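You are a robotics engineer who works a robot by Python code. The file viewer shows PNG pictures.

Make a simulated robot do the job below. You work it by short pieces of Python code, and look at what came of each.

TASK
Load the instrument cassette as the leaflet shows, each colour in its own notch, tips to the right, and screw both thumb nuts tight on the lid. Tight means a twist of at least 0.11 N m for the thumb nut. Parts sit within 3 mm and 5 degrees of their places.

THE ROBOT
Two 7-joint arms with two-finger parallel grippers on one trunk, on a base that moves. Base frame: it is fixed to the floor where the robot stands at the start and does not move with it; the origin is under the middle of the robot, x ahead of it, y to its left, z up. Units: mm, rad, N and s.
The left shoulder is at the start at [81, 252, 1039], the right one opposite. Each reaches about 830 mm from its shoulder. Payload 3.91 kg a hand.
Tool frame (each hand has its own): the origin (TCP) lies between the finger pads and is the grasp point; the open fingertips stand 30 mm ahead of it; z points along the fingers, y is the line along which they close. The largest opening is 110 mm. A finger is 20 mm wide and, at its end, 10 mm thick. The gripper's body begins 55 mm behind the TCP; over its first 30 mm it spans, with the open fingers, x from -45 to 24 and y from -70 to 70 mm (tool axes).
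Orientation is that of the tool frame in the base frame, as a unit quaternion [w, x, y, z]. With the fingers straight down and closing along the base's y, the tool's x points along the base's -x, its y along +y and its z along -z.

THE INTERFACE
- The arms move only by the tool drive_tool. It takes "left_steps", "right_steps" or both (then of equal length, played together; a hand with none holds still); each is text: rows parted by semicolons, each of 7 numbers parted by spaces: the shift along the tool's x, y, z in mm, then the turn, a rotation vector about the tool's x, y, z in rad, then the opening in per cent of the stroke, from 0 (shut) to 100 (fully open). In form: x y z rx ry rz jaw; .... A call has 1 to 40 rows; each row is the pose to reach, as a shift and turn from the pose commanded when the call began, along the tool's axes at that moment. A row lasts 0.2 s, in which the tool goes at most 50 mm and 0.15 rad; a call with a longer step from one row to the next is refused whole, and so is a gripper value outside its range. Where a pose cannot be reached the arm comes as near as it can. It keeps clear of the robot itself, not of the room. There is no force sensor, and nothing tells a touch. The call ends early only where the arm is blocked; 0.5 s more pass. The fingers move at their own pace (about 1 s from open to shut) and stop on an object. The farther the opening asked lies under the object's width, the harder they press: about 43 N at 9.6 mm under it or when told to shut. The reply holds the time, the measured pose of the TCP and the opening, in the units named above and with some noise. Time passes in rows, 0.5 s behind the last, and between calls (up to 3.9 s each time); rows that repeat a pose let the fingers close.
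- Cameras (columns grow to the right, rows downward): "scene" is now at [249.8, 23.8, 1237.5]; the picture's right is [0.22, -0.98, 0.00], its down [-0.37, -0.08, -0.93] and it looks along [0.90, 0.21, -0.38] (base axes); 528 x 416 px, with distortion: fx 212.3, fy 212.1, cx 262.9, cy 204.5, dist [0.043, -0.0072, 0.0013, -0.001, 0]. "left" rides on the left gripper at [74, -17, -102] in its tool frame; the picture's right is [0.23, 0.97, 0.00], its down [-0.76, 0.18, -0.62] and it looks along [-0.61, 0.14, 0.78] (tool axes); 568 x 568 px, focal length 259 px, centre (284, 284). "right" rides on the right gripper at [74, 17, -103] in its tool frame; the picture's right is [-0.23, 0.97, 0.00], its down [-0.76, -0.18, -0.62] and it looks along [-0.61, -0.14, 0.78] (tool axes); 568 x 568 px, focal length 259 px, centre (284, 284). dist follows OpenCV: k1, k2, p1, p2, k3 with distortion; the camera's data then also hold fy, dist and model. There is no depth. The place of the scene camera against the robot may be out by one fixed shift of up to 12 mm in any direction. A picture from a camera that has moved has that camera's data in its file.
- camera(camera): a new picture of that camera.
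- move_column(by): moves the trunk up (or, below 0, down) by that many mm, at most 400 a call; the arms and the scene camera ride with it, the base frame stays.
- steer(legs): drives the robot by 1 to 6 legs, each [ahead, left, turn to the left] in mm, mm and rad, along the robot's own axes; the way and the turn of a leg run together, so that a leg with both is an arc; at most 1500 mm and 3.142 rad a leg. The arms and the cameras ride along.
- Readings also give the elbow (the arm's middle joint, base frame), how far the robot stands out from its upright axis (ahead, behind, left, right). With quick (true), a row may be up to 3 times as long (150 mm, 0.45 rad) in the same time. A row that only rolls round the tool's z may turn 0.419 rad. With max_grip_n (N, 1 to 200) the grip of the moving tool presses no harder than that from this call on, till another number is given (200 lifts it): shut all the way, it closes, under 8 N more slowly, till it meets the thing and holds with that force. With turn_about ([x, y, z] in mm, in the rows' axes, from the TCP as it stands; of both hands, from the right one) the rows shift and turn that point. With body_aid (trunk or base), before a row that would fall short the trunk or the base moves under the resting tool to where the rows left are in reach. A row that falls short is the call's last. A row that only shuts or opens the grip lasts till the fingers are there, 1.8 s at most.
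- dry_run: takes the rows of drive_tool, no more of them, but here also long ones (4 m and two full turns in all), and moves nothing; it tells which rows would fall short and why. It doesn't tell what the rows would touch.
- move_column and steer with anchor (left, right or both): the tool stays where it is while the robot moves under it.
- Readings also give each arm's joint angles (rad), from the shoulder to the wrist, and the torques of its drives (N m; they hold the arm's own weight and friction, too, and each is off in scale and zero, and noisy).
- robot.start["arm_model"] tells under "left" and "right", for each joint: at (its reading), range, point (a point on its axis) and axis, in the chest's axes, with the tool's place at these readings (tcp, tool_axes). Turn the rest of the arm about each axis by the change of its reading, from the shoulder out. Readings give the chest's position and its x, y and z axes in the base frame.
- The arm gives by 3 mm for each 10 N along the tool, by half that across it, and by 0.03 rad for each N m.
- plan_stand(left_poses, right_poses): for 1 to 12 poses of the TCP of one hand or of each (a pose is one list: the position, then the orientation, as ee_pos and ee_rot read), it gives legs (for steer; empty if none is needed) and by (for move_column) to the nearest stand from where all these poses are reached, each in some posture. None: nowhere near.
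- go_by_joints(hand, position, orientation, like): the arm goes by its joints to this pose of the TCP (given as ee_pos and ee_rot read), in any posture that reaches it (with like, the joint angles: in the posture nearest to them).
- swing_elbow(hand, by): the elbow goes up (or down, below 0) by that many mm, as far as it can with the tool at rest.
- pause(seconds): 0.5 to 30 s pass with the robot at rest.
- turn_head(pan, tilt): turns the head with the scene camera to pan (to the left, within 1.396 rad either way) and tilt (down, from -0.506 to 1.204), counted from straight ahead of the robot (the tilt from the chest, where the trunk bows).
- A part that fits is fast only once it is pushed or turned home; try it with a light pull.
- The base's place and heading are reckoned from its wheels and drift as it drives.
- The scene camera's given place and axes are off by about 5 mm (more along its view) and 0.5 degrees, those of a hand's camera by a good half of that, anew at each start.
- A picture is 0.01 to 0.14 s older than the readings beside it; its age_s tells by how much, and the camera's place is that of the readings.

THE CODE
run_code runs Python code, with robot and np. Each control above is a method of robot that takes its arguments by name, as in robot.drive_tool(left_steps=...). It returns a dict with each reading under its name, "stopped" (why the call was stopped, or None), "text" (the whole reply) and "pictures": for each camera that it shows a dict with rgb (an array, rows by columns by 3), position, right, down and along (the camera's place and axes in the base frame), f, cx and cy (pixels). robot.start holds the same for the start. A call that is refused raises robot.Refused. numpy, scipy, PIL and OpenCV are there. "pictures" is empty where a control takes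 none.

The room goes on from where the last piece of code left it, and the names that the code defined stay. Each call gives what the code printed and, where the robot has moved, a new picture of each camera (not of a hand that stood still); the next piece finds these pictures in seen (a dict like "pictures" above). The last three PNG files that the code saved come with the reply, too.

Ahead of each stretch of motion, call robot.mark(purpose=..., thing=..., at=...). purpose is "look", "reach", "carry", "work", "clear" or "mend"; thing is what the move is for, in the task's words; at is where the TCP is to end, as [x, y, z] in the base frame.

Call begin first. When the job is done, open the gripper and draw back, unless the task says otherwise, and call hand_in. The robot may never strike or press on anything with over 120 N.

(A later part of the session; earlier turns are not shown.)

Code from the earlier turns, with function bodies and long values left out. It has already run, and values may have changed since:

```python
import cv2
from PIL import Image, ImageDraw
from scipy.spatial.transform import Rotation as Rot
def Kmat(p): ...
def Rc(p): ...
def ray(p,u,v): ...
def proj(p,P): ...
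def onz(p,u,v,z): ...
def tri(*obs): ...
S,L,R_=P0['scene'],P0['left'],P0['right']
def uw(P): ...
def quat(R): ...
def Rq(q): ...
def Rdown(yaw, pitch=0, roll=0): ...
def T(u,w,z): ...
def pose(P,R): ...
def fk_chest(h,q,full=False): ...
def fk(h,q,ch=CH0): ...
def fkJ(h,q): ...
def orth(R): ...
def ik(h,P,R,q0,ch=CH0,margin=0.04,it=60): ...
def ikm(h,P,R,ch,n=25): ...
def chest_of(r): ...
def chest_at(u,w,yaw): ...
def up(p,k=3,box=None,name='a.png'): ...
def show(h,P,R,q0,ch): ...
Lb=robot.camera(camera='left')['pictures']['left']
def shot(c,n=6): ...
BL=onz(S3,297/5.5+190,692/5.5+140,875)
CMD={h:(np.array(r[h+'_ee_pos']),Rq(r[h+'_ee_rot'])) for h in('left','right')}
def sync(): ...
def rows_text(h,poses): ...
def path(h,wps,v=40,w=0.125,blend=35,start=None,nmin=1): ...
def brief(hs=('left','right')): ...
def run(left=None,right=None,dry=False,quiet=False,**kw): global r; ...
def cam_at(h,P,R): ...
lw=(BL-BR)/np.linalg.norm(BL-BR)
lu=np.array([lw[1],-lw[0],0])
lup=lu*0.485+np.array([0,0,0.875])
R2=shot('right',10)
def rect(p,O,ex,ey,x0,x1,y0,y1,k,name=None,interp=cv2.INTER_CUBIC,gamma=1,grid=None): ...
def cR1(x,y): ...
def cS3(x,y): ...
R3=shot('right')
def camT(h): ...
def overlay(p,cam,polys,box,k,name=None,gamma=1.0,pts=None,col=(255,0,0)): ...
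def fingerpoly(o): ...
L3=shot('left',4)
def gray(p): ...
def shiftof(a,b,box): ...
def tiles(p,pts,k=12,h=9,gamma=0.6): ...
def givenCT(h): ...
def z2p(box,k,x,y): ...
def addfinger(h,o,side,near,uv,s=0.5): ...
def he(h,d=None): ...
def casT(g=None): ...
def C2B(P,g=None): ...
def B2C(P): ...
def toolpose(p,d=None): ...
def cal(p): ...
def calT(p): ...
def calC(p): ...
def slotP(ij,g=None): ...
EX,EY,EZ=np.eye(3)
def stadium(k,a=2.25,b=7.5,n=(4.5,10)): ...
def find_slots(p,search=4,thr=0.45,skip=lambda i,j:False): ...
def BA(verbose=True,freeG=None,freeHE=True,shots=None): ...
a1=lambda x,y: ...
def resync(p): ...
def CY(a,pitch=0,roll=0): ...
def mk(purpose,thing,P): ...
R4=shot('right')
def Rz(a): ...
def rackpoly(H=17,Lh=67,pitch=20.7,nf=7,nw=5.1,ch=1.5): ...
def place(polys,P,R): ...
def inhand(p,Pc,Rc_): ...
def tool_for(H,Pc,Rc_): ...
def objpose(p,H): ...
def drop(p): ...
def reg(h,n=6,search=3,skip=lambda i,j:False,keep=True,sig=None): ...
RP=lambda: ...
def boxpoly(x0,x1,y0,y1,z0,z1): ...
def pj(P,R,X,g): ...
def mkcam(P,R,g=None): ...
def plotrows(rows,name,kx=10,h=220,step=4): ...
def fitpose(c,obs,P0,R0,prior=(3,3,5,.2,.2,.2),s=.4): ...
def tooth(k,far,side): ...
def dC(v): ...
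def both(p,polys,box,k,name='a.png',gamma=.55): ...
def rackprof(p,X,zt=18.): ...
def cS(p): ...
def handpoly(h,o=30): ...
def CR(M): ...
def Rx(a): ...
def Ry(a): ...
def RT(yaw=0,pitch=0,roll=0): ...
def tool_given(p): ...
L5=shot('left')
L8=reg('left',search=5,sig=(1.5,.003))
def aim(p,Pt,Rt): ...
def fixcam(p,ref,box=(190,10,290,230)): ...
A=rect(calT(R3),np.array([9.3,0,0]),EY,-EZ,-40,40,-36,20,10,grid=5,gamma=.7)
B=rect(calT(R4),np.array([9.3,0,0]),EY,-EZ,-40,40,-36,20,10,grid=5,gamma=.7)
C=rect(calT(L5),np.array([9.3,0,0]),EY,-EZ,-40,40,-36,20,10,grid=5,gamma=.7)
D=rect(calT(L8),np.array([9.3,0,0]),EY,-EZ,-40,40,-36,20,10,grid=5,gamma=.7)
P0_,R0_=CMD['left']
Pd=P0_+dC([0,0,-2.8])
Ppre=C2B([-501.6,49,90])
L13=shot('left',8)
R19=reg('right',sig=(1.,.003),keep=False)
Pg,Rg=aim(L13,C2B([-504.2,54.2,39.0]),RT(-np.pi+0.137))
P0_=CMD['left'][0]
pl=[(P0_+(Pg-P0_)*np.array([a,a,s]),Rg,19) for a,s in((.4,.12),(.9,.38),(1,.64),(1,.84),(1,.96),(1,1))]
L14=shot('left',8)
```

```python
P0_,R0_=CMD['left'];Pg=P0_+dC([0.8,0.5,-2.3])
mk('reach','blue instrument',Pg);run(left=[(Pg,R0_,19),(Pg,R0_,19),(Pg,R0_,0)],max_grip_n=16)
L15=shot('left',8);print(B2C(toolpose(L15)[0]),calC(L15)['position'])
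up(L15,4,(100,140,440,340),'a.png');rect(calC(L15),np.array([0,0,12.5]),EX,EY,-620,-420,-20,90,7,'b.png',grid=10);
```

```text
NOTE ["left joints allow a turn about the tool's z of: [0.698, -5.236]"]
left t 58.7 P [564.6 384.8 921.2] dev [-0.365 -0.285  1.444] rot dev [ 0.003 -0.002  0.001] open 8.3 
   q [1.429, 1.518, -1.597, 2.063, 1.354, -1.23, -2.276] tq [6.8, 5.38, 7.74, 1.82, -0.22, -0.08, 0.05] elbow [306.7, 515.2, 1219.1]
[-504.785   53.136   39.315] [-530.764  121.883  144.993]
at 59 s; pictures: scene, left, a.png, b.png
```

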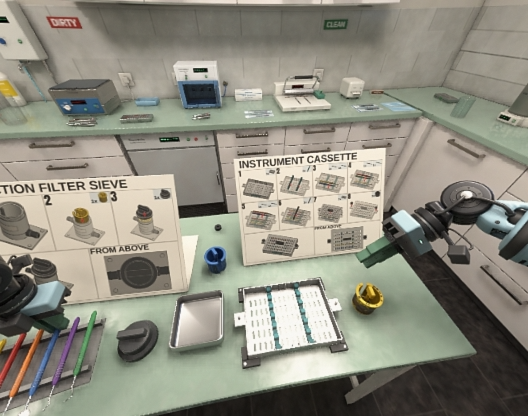

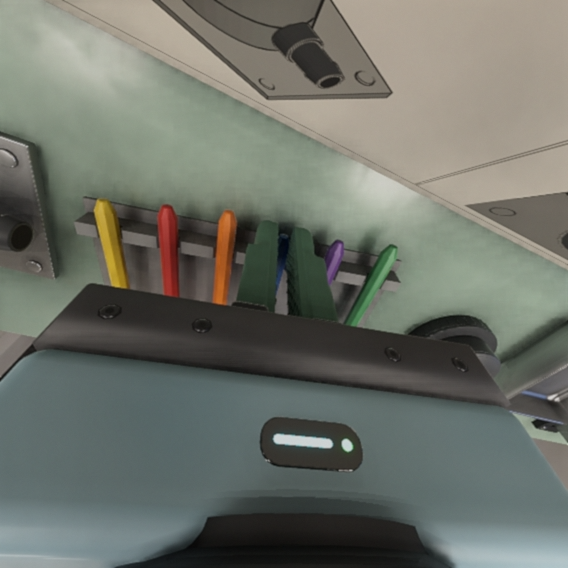

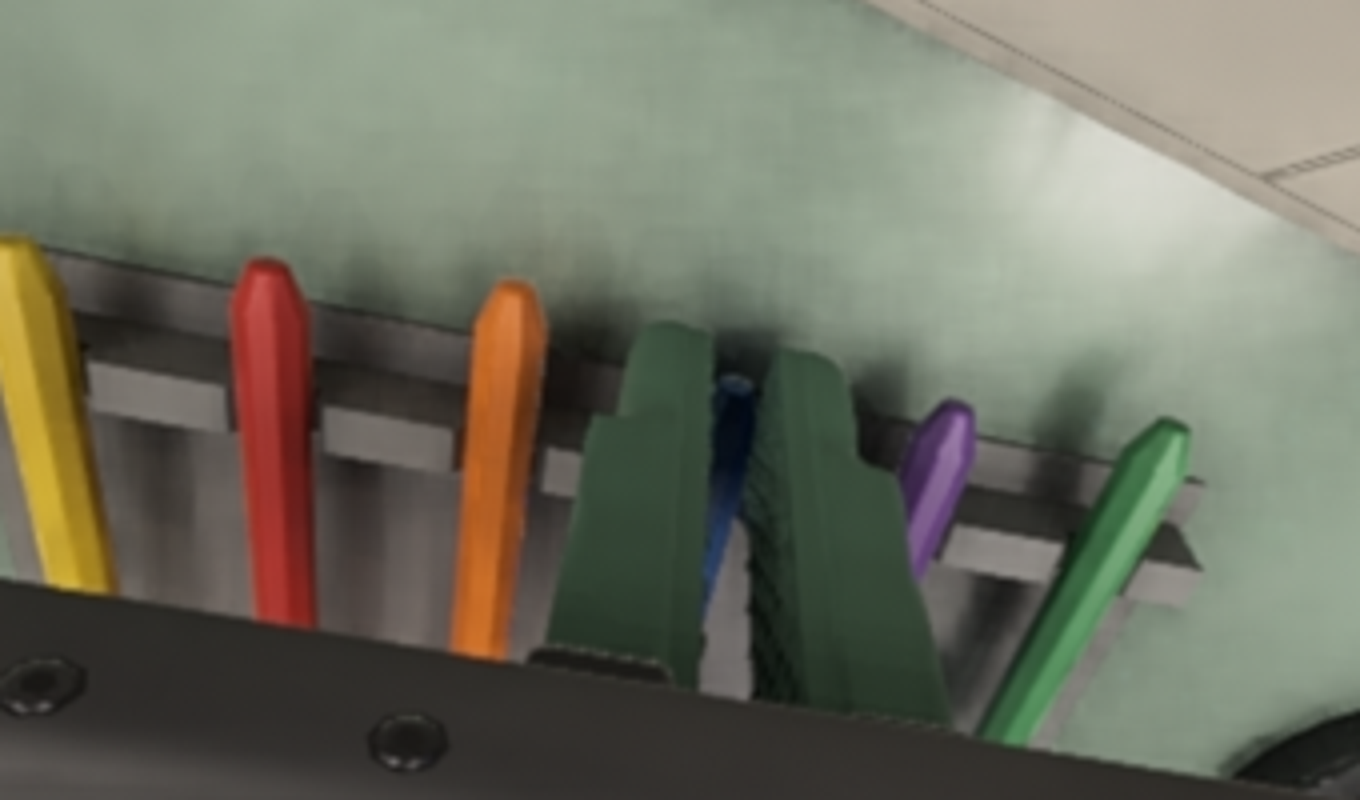

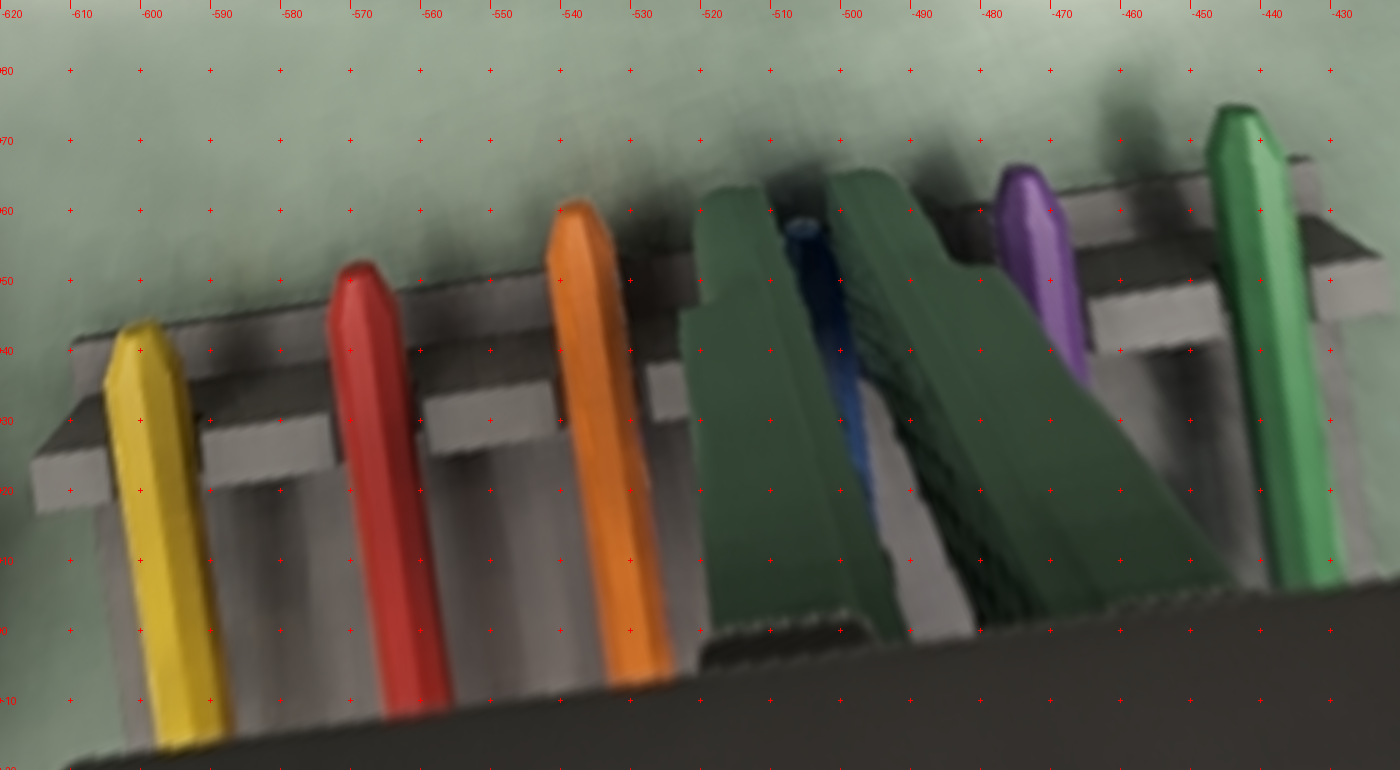

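```python
def inspoly(Lh=122,w=4.5,tip=160):
    o=[np.array([(7,a*w,b*w*.414),(Lh-7,a*w,b*w*.414)]) for a in(-1,1) for b in(-1,1)]+[np.array([(7,a*w*.414,w),(Lh-7,a*w*.414,w)]) for a in(-1,1)]
    ang=np.arange(9)*np.pi/4+np.pi/8
    for x,rr in((0,2.4),(7,w*1.082),(Lh-7,w*1.082),(Lh,2.4)):o.append(np.c_[np.full(9,x),rr*np.cos(ang),rr*np.sin(ang)])
    return o+[np.array([(Lh,0,0),(tip,0,0)])]
Hb=inhand(L15,[-505.4,58.5,12.0],Rz(-np.pi/2+0.137));print(Hb)
P0_,R0_=CMD['left']
pl=[(P0_+dC([0,0,z]),R0_,0) for z in(4,14,30,48)]
mk('carry','blue instrument into the front notch',pl[-1][0]);run(left=pl)
L16=shot('left');S8=shot('scene');R20=shot('right')
Image.fromarray(np.hstack([np.array(up(p,6,(240,200,330,330),'a.png')) for p in(L15,L16)])).save('a.png')
up(R20,10,(400,0,500,110),'b.png');up(S8,6,(0,250,140,416),'c.png')
```

```text
(array([ 5.228,  0.139, 27.348]), array([[-1.   ,  0.   ,  0.006],
       [ 0.   ,  1.   , -0.001],
       [-0.006, -0.001, -1.   ]]))
NOTE ["left joints allow a turn about the tool's z of: [0.698, -5.236]"]
left t 60.0 P [566.3 384.2 967.7] dev [ 1.335 -0.885 -0.056] rot dev [ 0.003 -0.002 -0.001] open 8.3 
   q [1.485, 1.56, -1.513, 2.112, 1.429, -1.349, -2.29] tq [7.12, 5.02, 8.42, 1.03, -0.05, -0.14, -0.03] elbow [294.1, 515.6, 1228.5]
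at 60 s; pictures: scene, left, a.png, b.png, c.png
```

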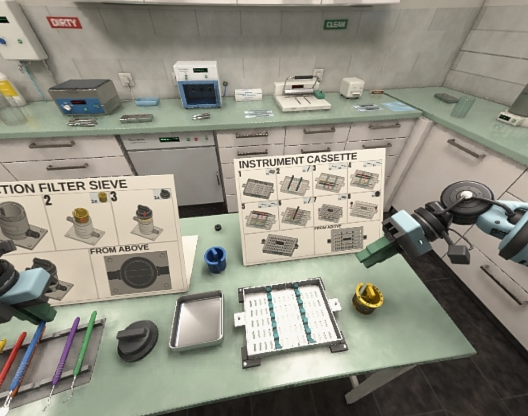

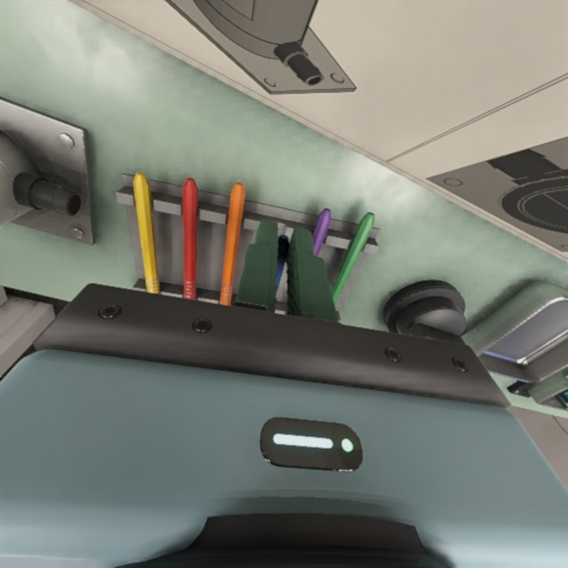

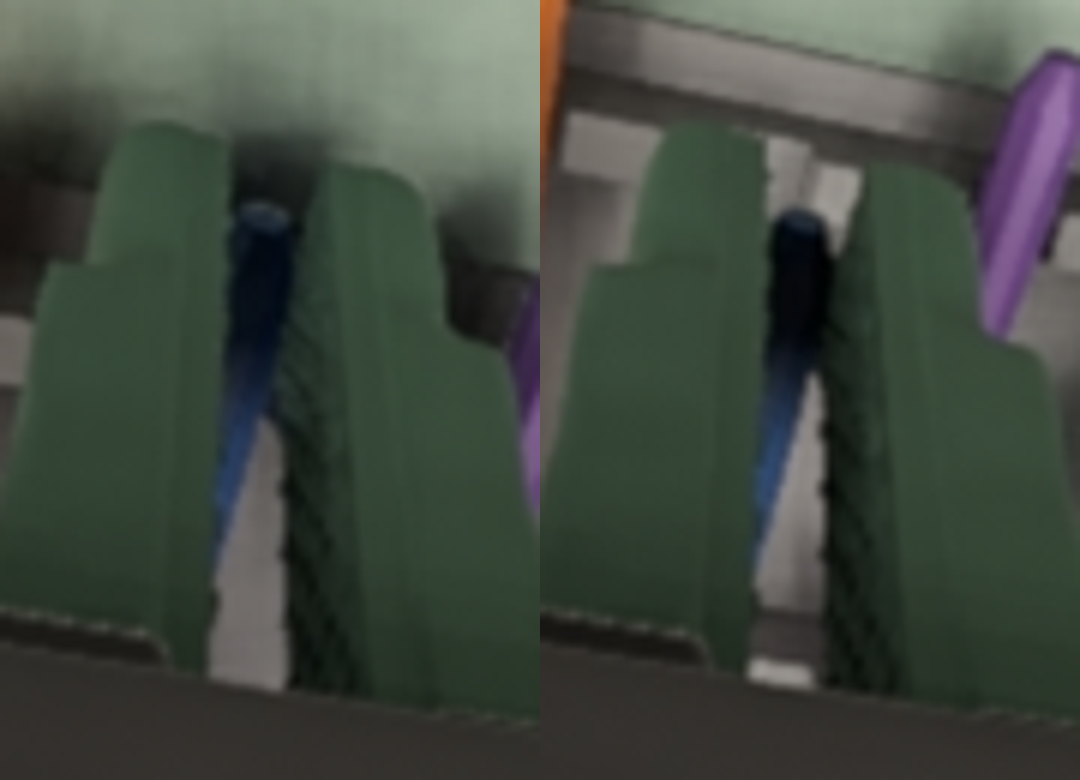

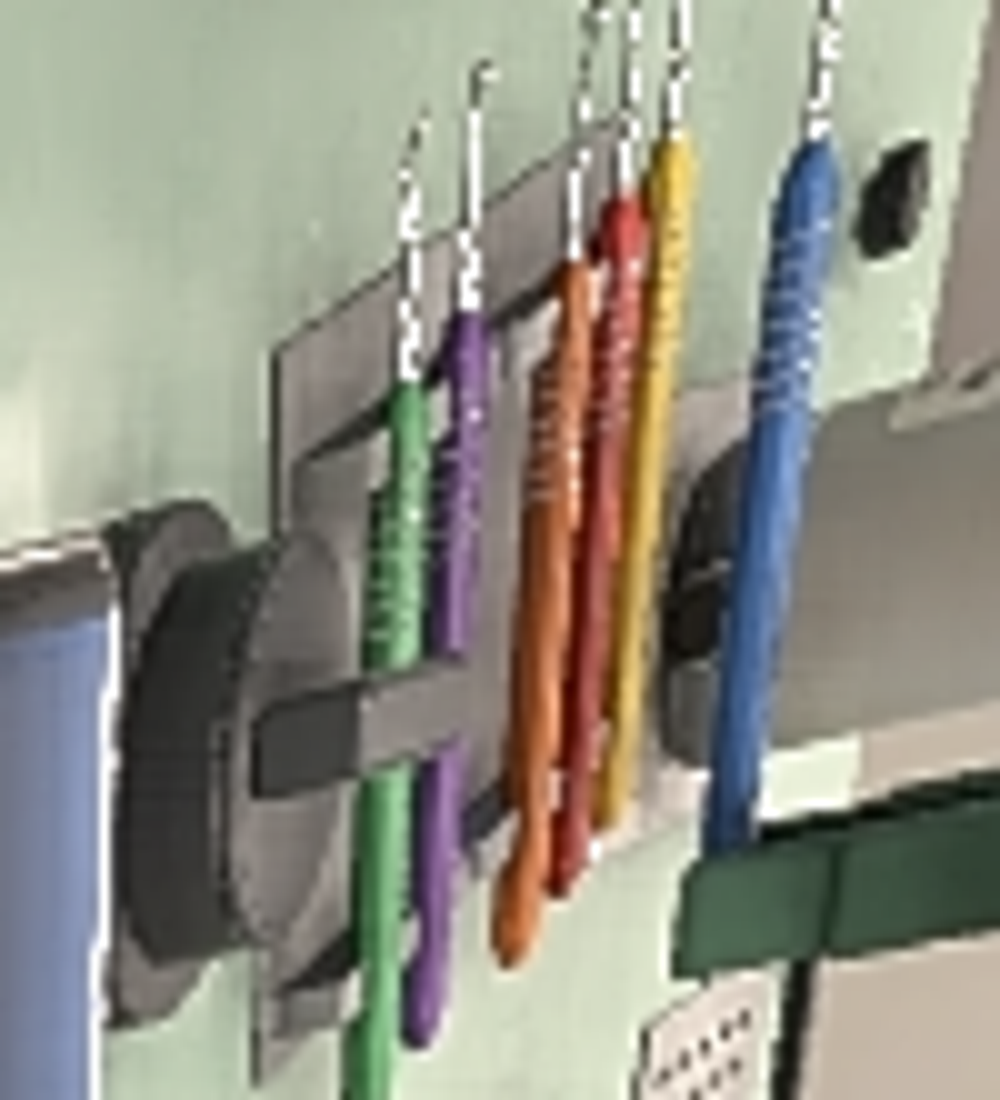

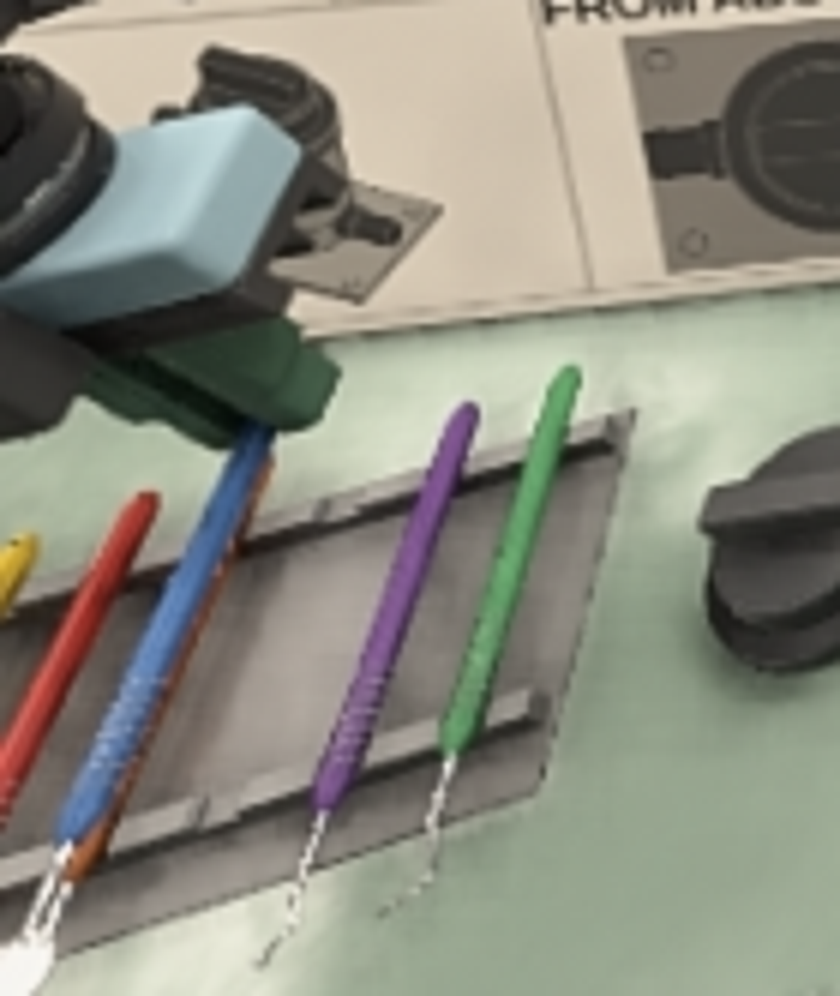

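```python
Pp,Rp=tool_for(Hb,[-80,-50.5,38],np.eye(3));print(B2C(Pp))
pl=path('left',[(C2B([-470,48,118]),RT(-2.85),0),(C2B([-335,28,125]),RT(-2.35),0),(C2B([-150,-35,105]),RT(-1.72),0),(Pp+[0,0,18],Rp,0),(Pp,Rp,0)],v=38,w=.13)
run(left=pl,dry=True)
mk('carry','blue instrument into the front notch',Pp);run(left=pl)
L17=reg('left',search=5,sig=(1.5,.003),keep=False);R21=reg('right',sig=(1.,.003),keep=False);S9=shot('scene')
Po,Ro=objpose(L17,Hb);print(Po,Rot.from_matrix(Ro).as_rotvec())
up(L17,2.4,(0,0,568,400),'a.png');both(R21,place(inspoly(),Po,Ro),(230,0,380,90),5.5,'b.png',gamma=.8);overlay(S9,cS(S9),place(inspoly(),Po,Ro),(225,285,365,375),10,'c.png');
```

```text
[-74.602 -50.624  65.315]
15 rows: every row is in reach
NOTE ["left joints allow a turn about the tool's z of: [3.491, -2.793]"]
left t 63.5 P [530.5 -57.7 948.9] dev [ 0.112 -1.765  2.13 ] rot dev [-0.002  0.    -0.003] open 8.3 
   q [1.504, 0.271, -1.627, 2.101, 1.26, -1.606, 0.408] tq [13.47, -0.61, 8.13, 3.03, -0.02, -0.22, 0.04] elbow [577.3, 246.0, 1138.6]
reg left 21 slots rms 0.22 corr [-0.298  1.309  0.63 ] [-0.06  -0.518 -1.266] tool [-74.146 -51.258  67.32 ] vs cmd [ 0.456 -0.635  2.005] [ 1.011 -1.304 -2.455]
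reg right 19 slots rms 0.24 corr [-1.112  0.499 -0.339] [-1.885  0.903  0.408] tool [194.034  48.226 138.063] vs cmd [-1.192  0.285 -1.757] [-2.568  3.448  3.022]
[-79.508 -51.094  39.998] [ 0.001 -0.001 -0.002]
at 63 s; pictures: scene, left, a.png, b.png, c.png
```

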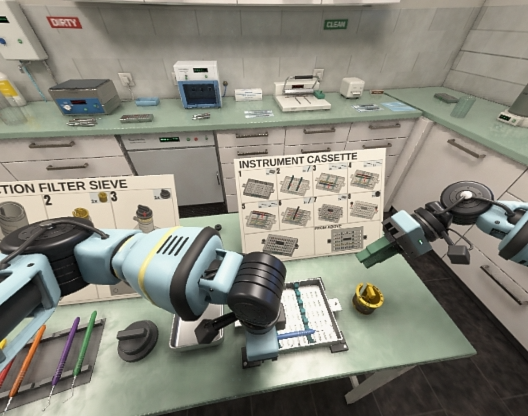

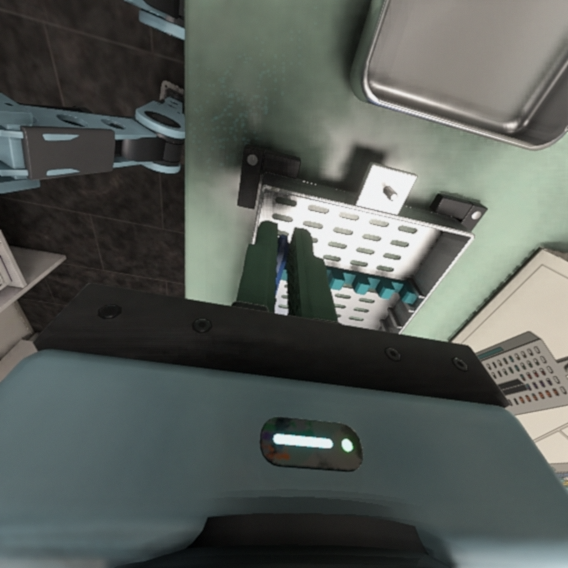

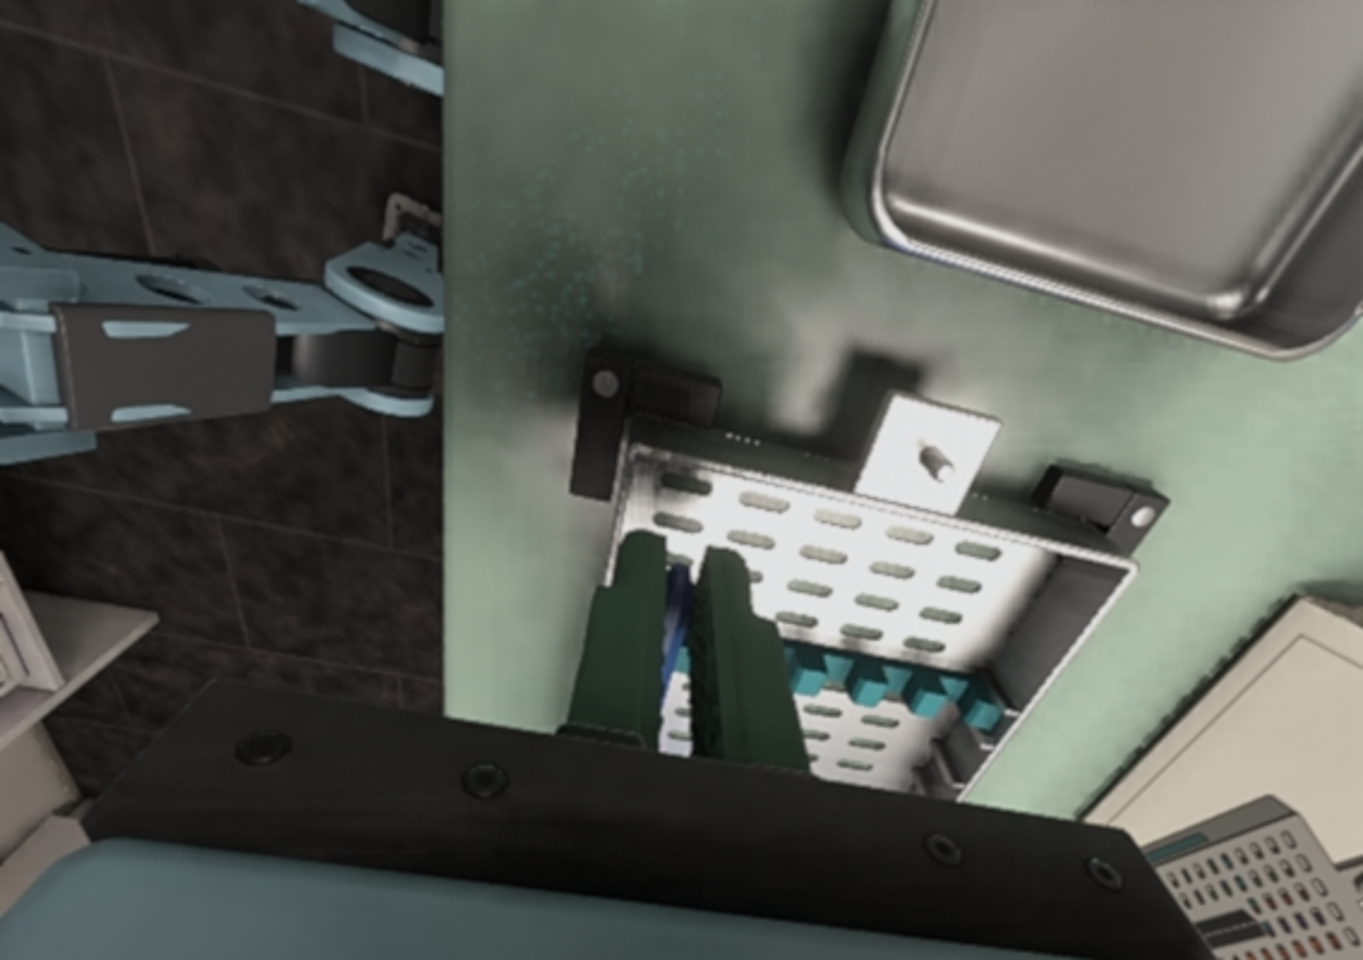

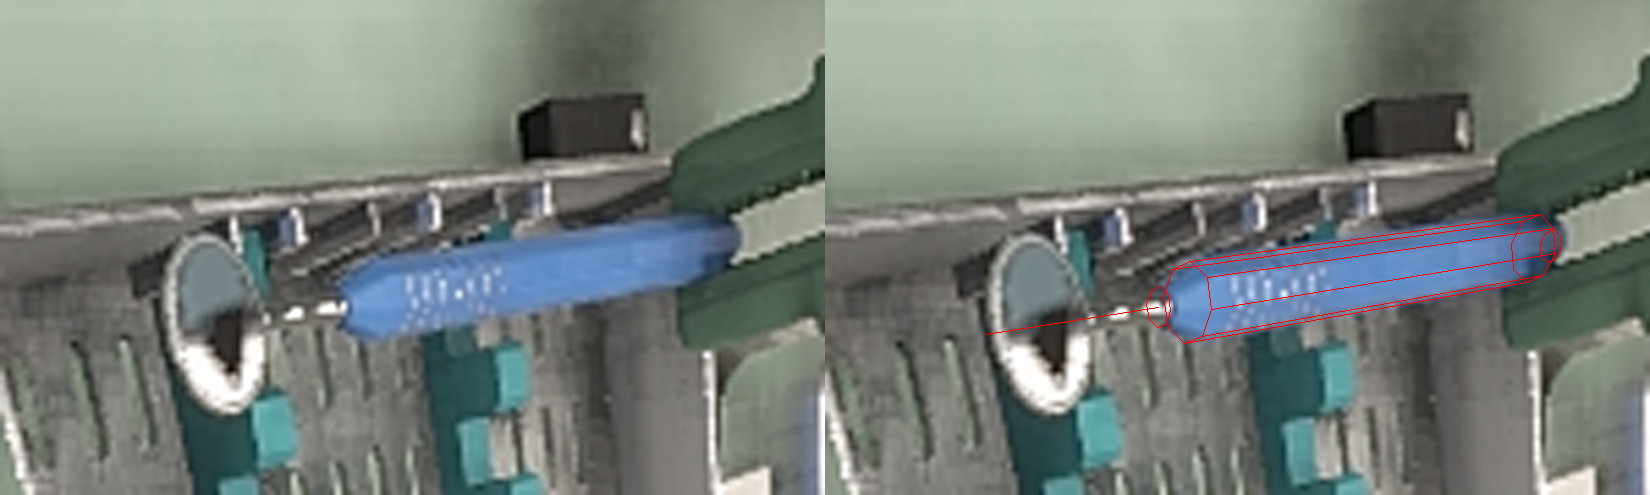

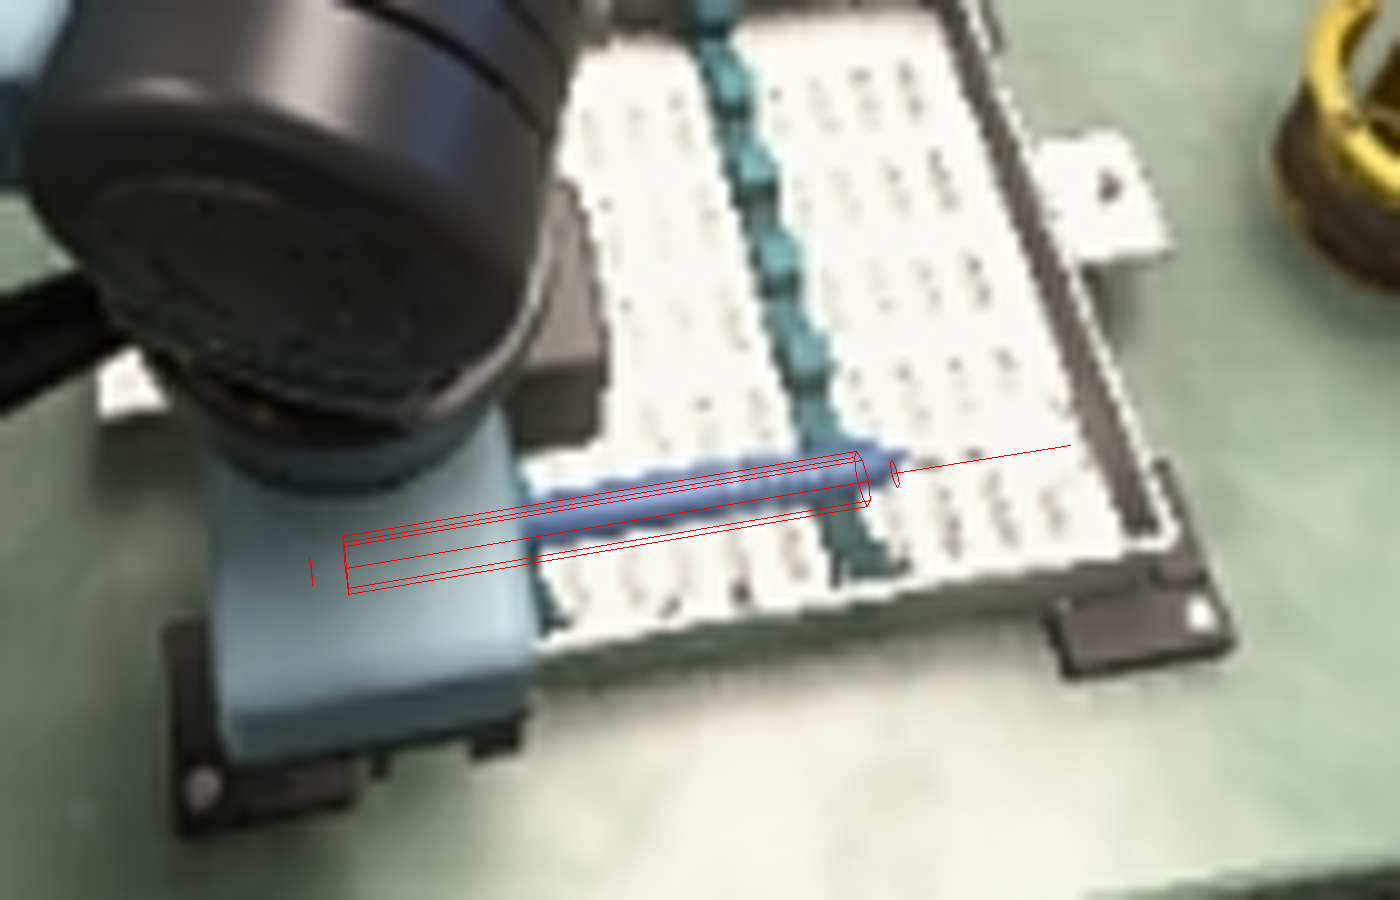

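```python
def teal(im):
    a=im.astype(float);return (a[...,1]+a[...,2])/2-a[...,0]
def notchview(p,name='a.png'):
    c=calC(p)
    Image.fromarray(np.vstack([rect(c,np.array([0,0,17.]),EY,-EX,-72,72,-x-14,-x+14,10,grid=5,gamma=.8)[:280] for x in(35.7,-35.7)])).save(name)
notchview(R19)
rect(calC(L17),np.array([0,0,17.]),EY,-EX,-72,72,22,60,10,'b.png',grid=5,gamma=.8)
rect(calC(R21),np.array([0,0,40.5]),EX,EY,-90,90,-72,-35,9,'c.png',grid=5,gamma=.8);
```

```text
at 63 s; pictures: a.png, b.png, c.png
```

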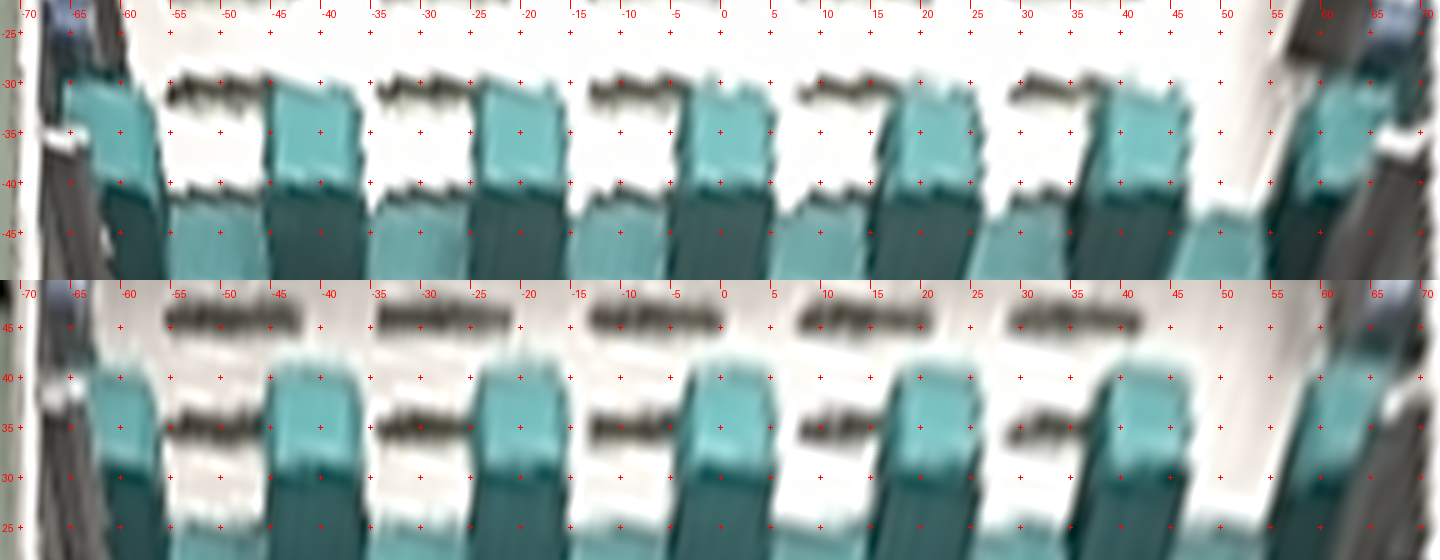

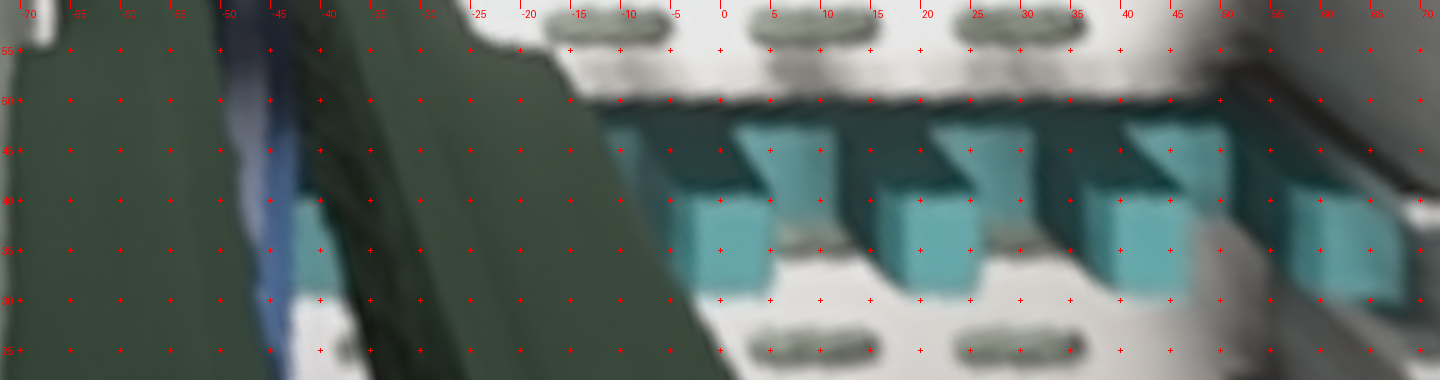

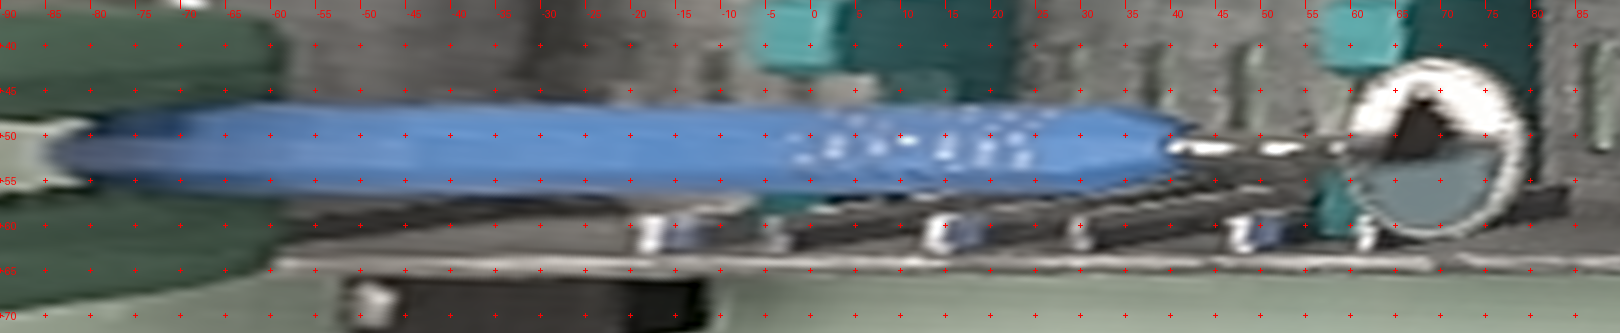

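```python
P0_,R0_=CMD['left']
pl=[(P0_+dC(v),R0_,0) for v in[(.2,.6,-2.5),(.3,.7,-8),(.3,.7,-14),(.3,.7,-20),(.3,.7,-25),(.3,.7,-28.3),(.3,.7,-29.6)]]
mk('carry','blue instrument into the front notch',pl[-1][0]);run(left=pl)
L18=reg('left',search=3,sig=(1.5,.003),keep=False);R22=reg('right',sig=(1.,.003),keep=False)
Po,Ro=objpose(L18,Hb);print(Po,Rot.from_matrix(Ro).as_rotvec())
up(L18,5,(200,150,400,330),'a.png');up(R22,9,(205,10,375,100),'b.png')
rect(calC(R22),np.array([0,0,11]),EX,EY,-90,90,-72,-25,9,'c.png',grid=5,gamma=.8);
```

```text
NOTE ["left joints allow a turn about the tool's z of: [3.491, -2.793]"]
left t 65.0 P [530.9 -57.2 919.1] dev [-0.227 -1.079  1.93 ] rot dev [-0.005 -0.     0.   ] open 8.3 
   q [1.456, 0.272, -1.672, 2.061, 1.19, -1.56, 0.384] tq [13.07, 1.03, 6.79, 2.13, -0.69, -0.54, 0.08] elbow [575.1, 245.6, 1122.7]
reg left 17 slots rms 0.1 corr [ 0.02  -0.343  0.473] [-0.284 -0.072  0.049] tool [-72.743 -50.305  37.411] vs cmd [ 1.559 -0.381  1.696] [-1.11  -3.865  0.051]
reg right 19 slots rms 0.31 corr [-0.9    0.366 -0.202] [-1.982  1.024  0.753] tool [194.481  47.959 138.63 ] vs cmd [-0.744  0.017 -1.191] [-2.246  3.329  3.29 ]
[-78.035 -50.212  10.075] [-0.001 -0.004  0.   ]
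at 65 s; pictures: scene, left, a.png, b.png, c.png
```

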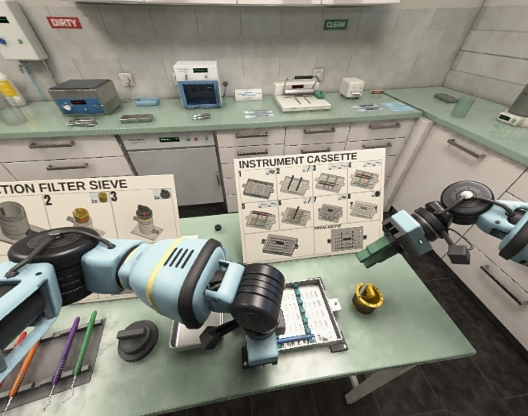

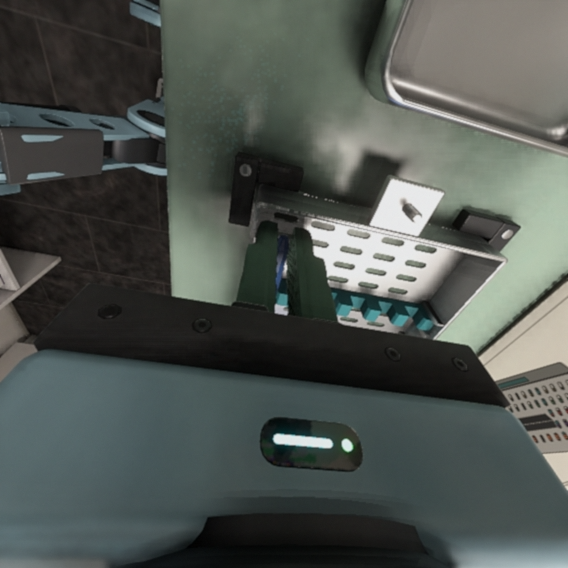

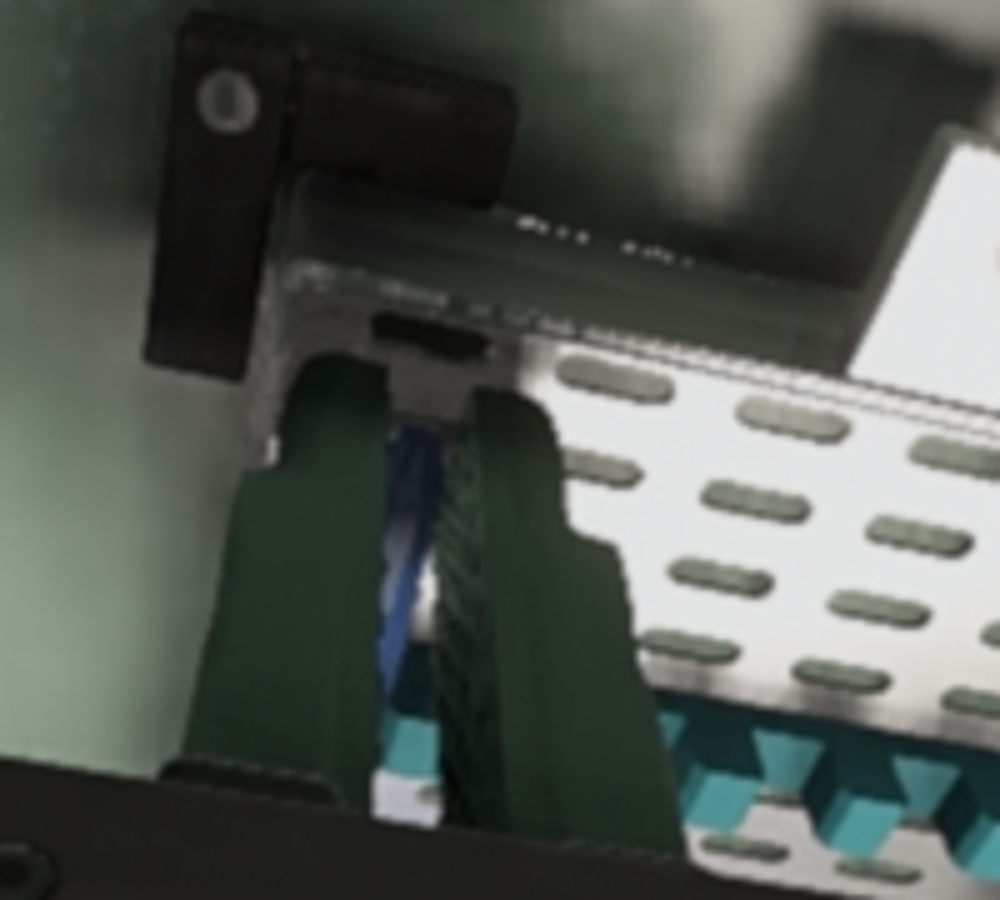

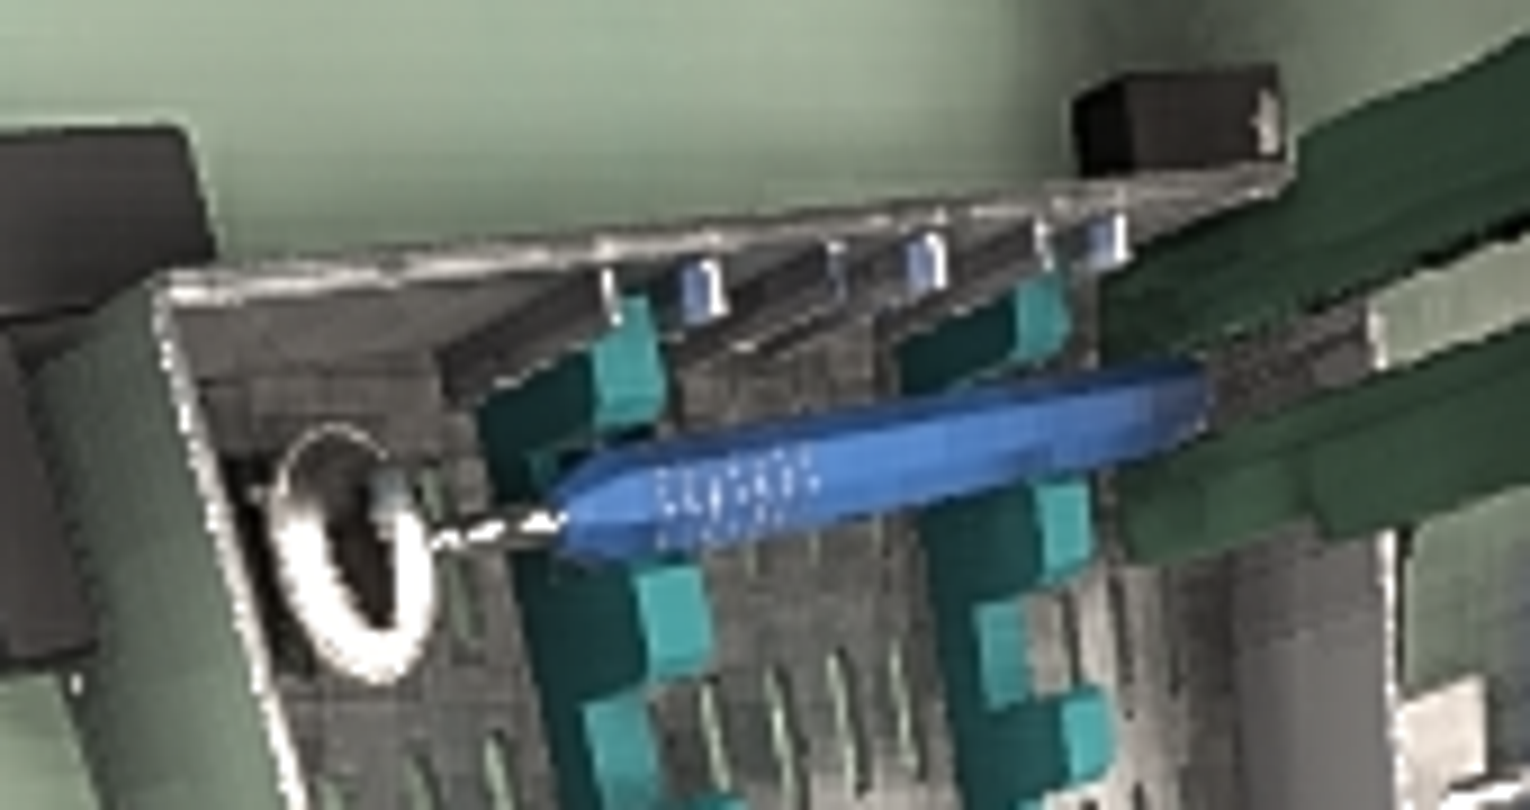

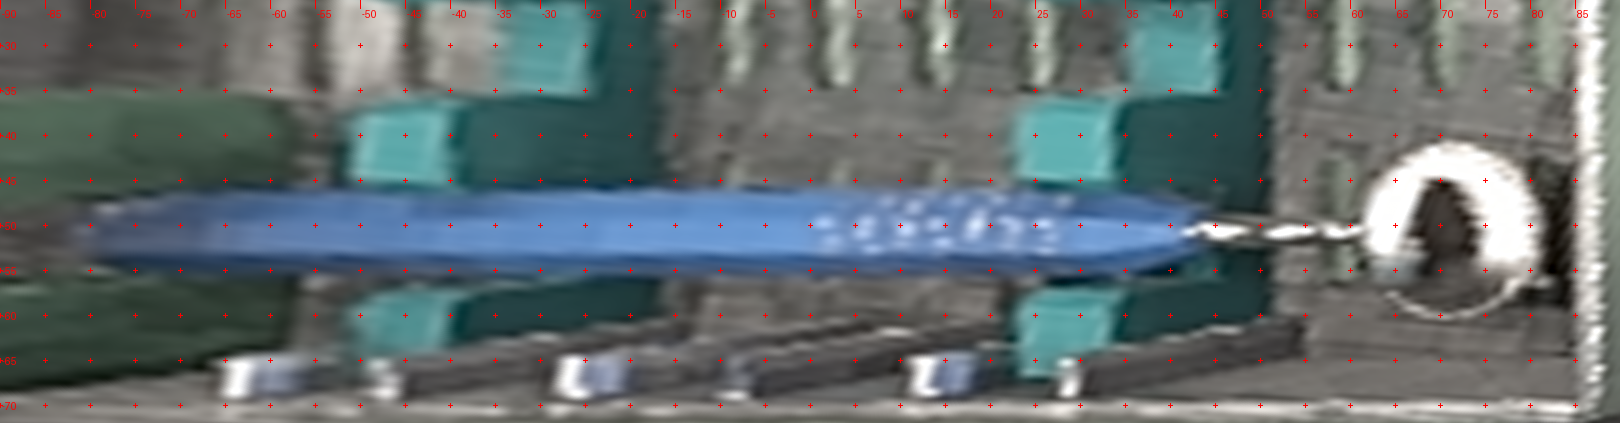

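```python
cR2=cal(R2);cR3=cal(R3);cR4=cal(R4)
A=rect(cR3,BL+lu*2,-lw,lup,15,105,92,170,14,'a.png',interp=cv2.INTER_LANCZOS4)
B=rect(cR4,BL+lu*2,-lw,lup,15,105,92,170,14,'b.png',interp=cv2.INTER_LANCZOS4)
rect(R2,BL,-lw,lup,208,303,190,260,14,'c.png',interp=cv2.INTER_LANCZOS4);
```

```text
at 65 s; pictures: a.png, b.png, c.png
```

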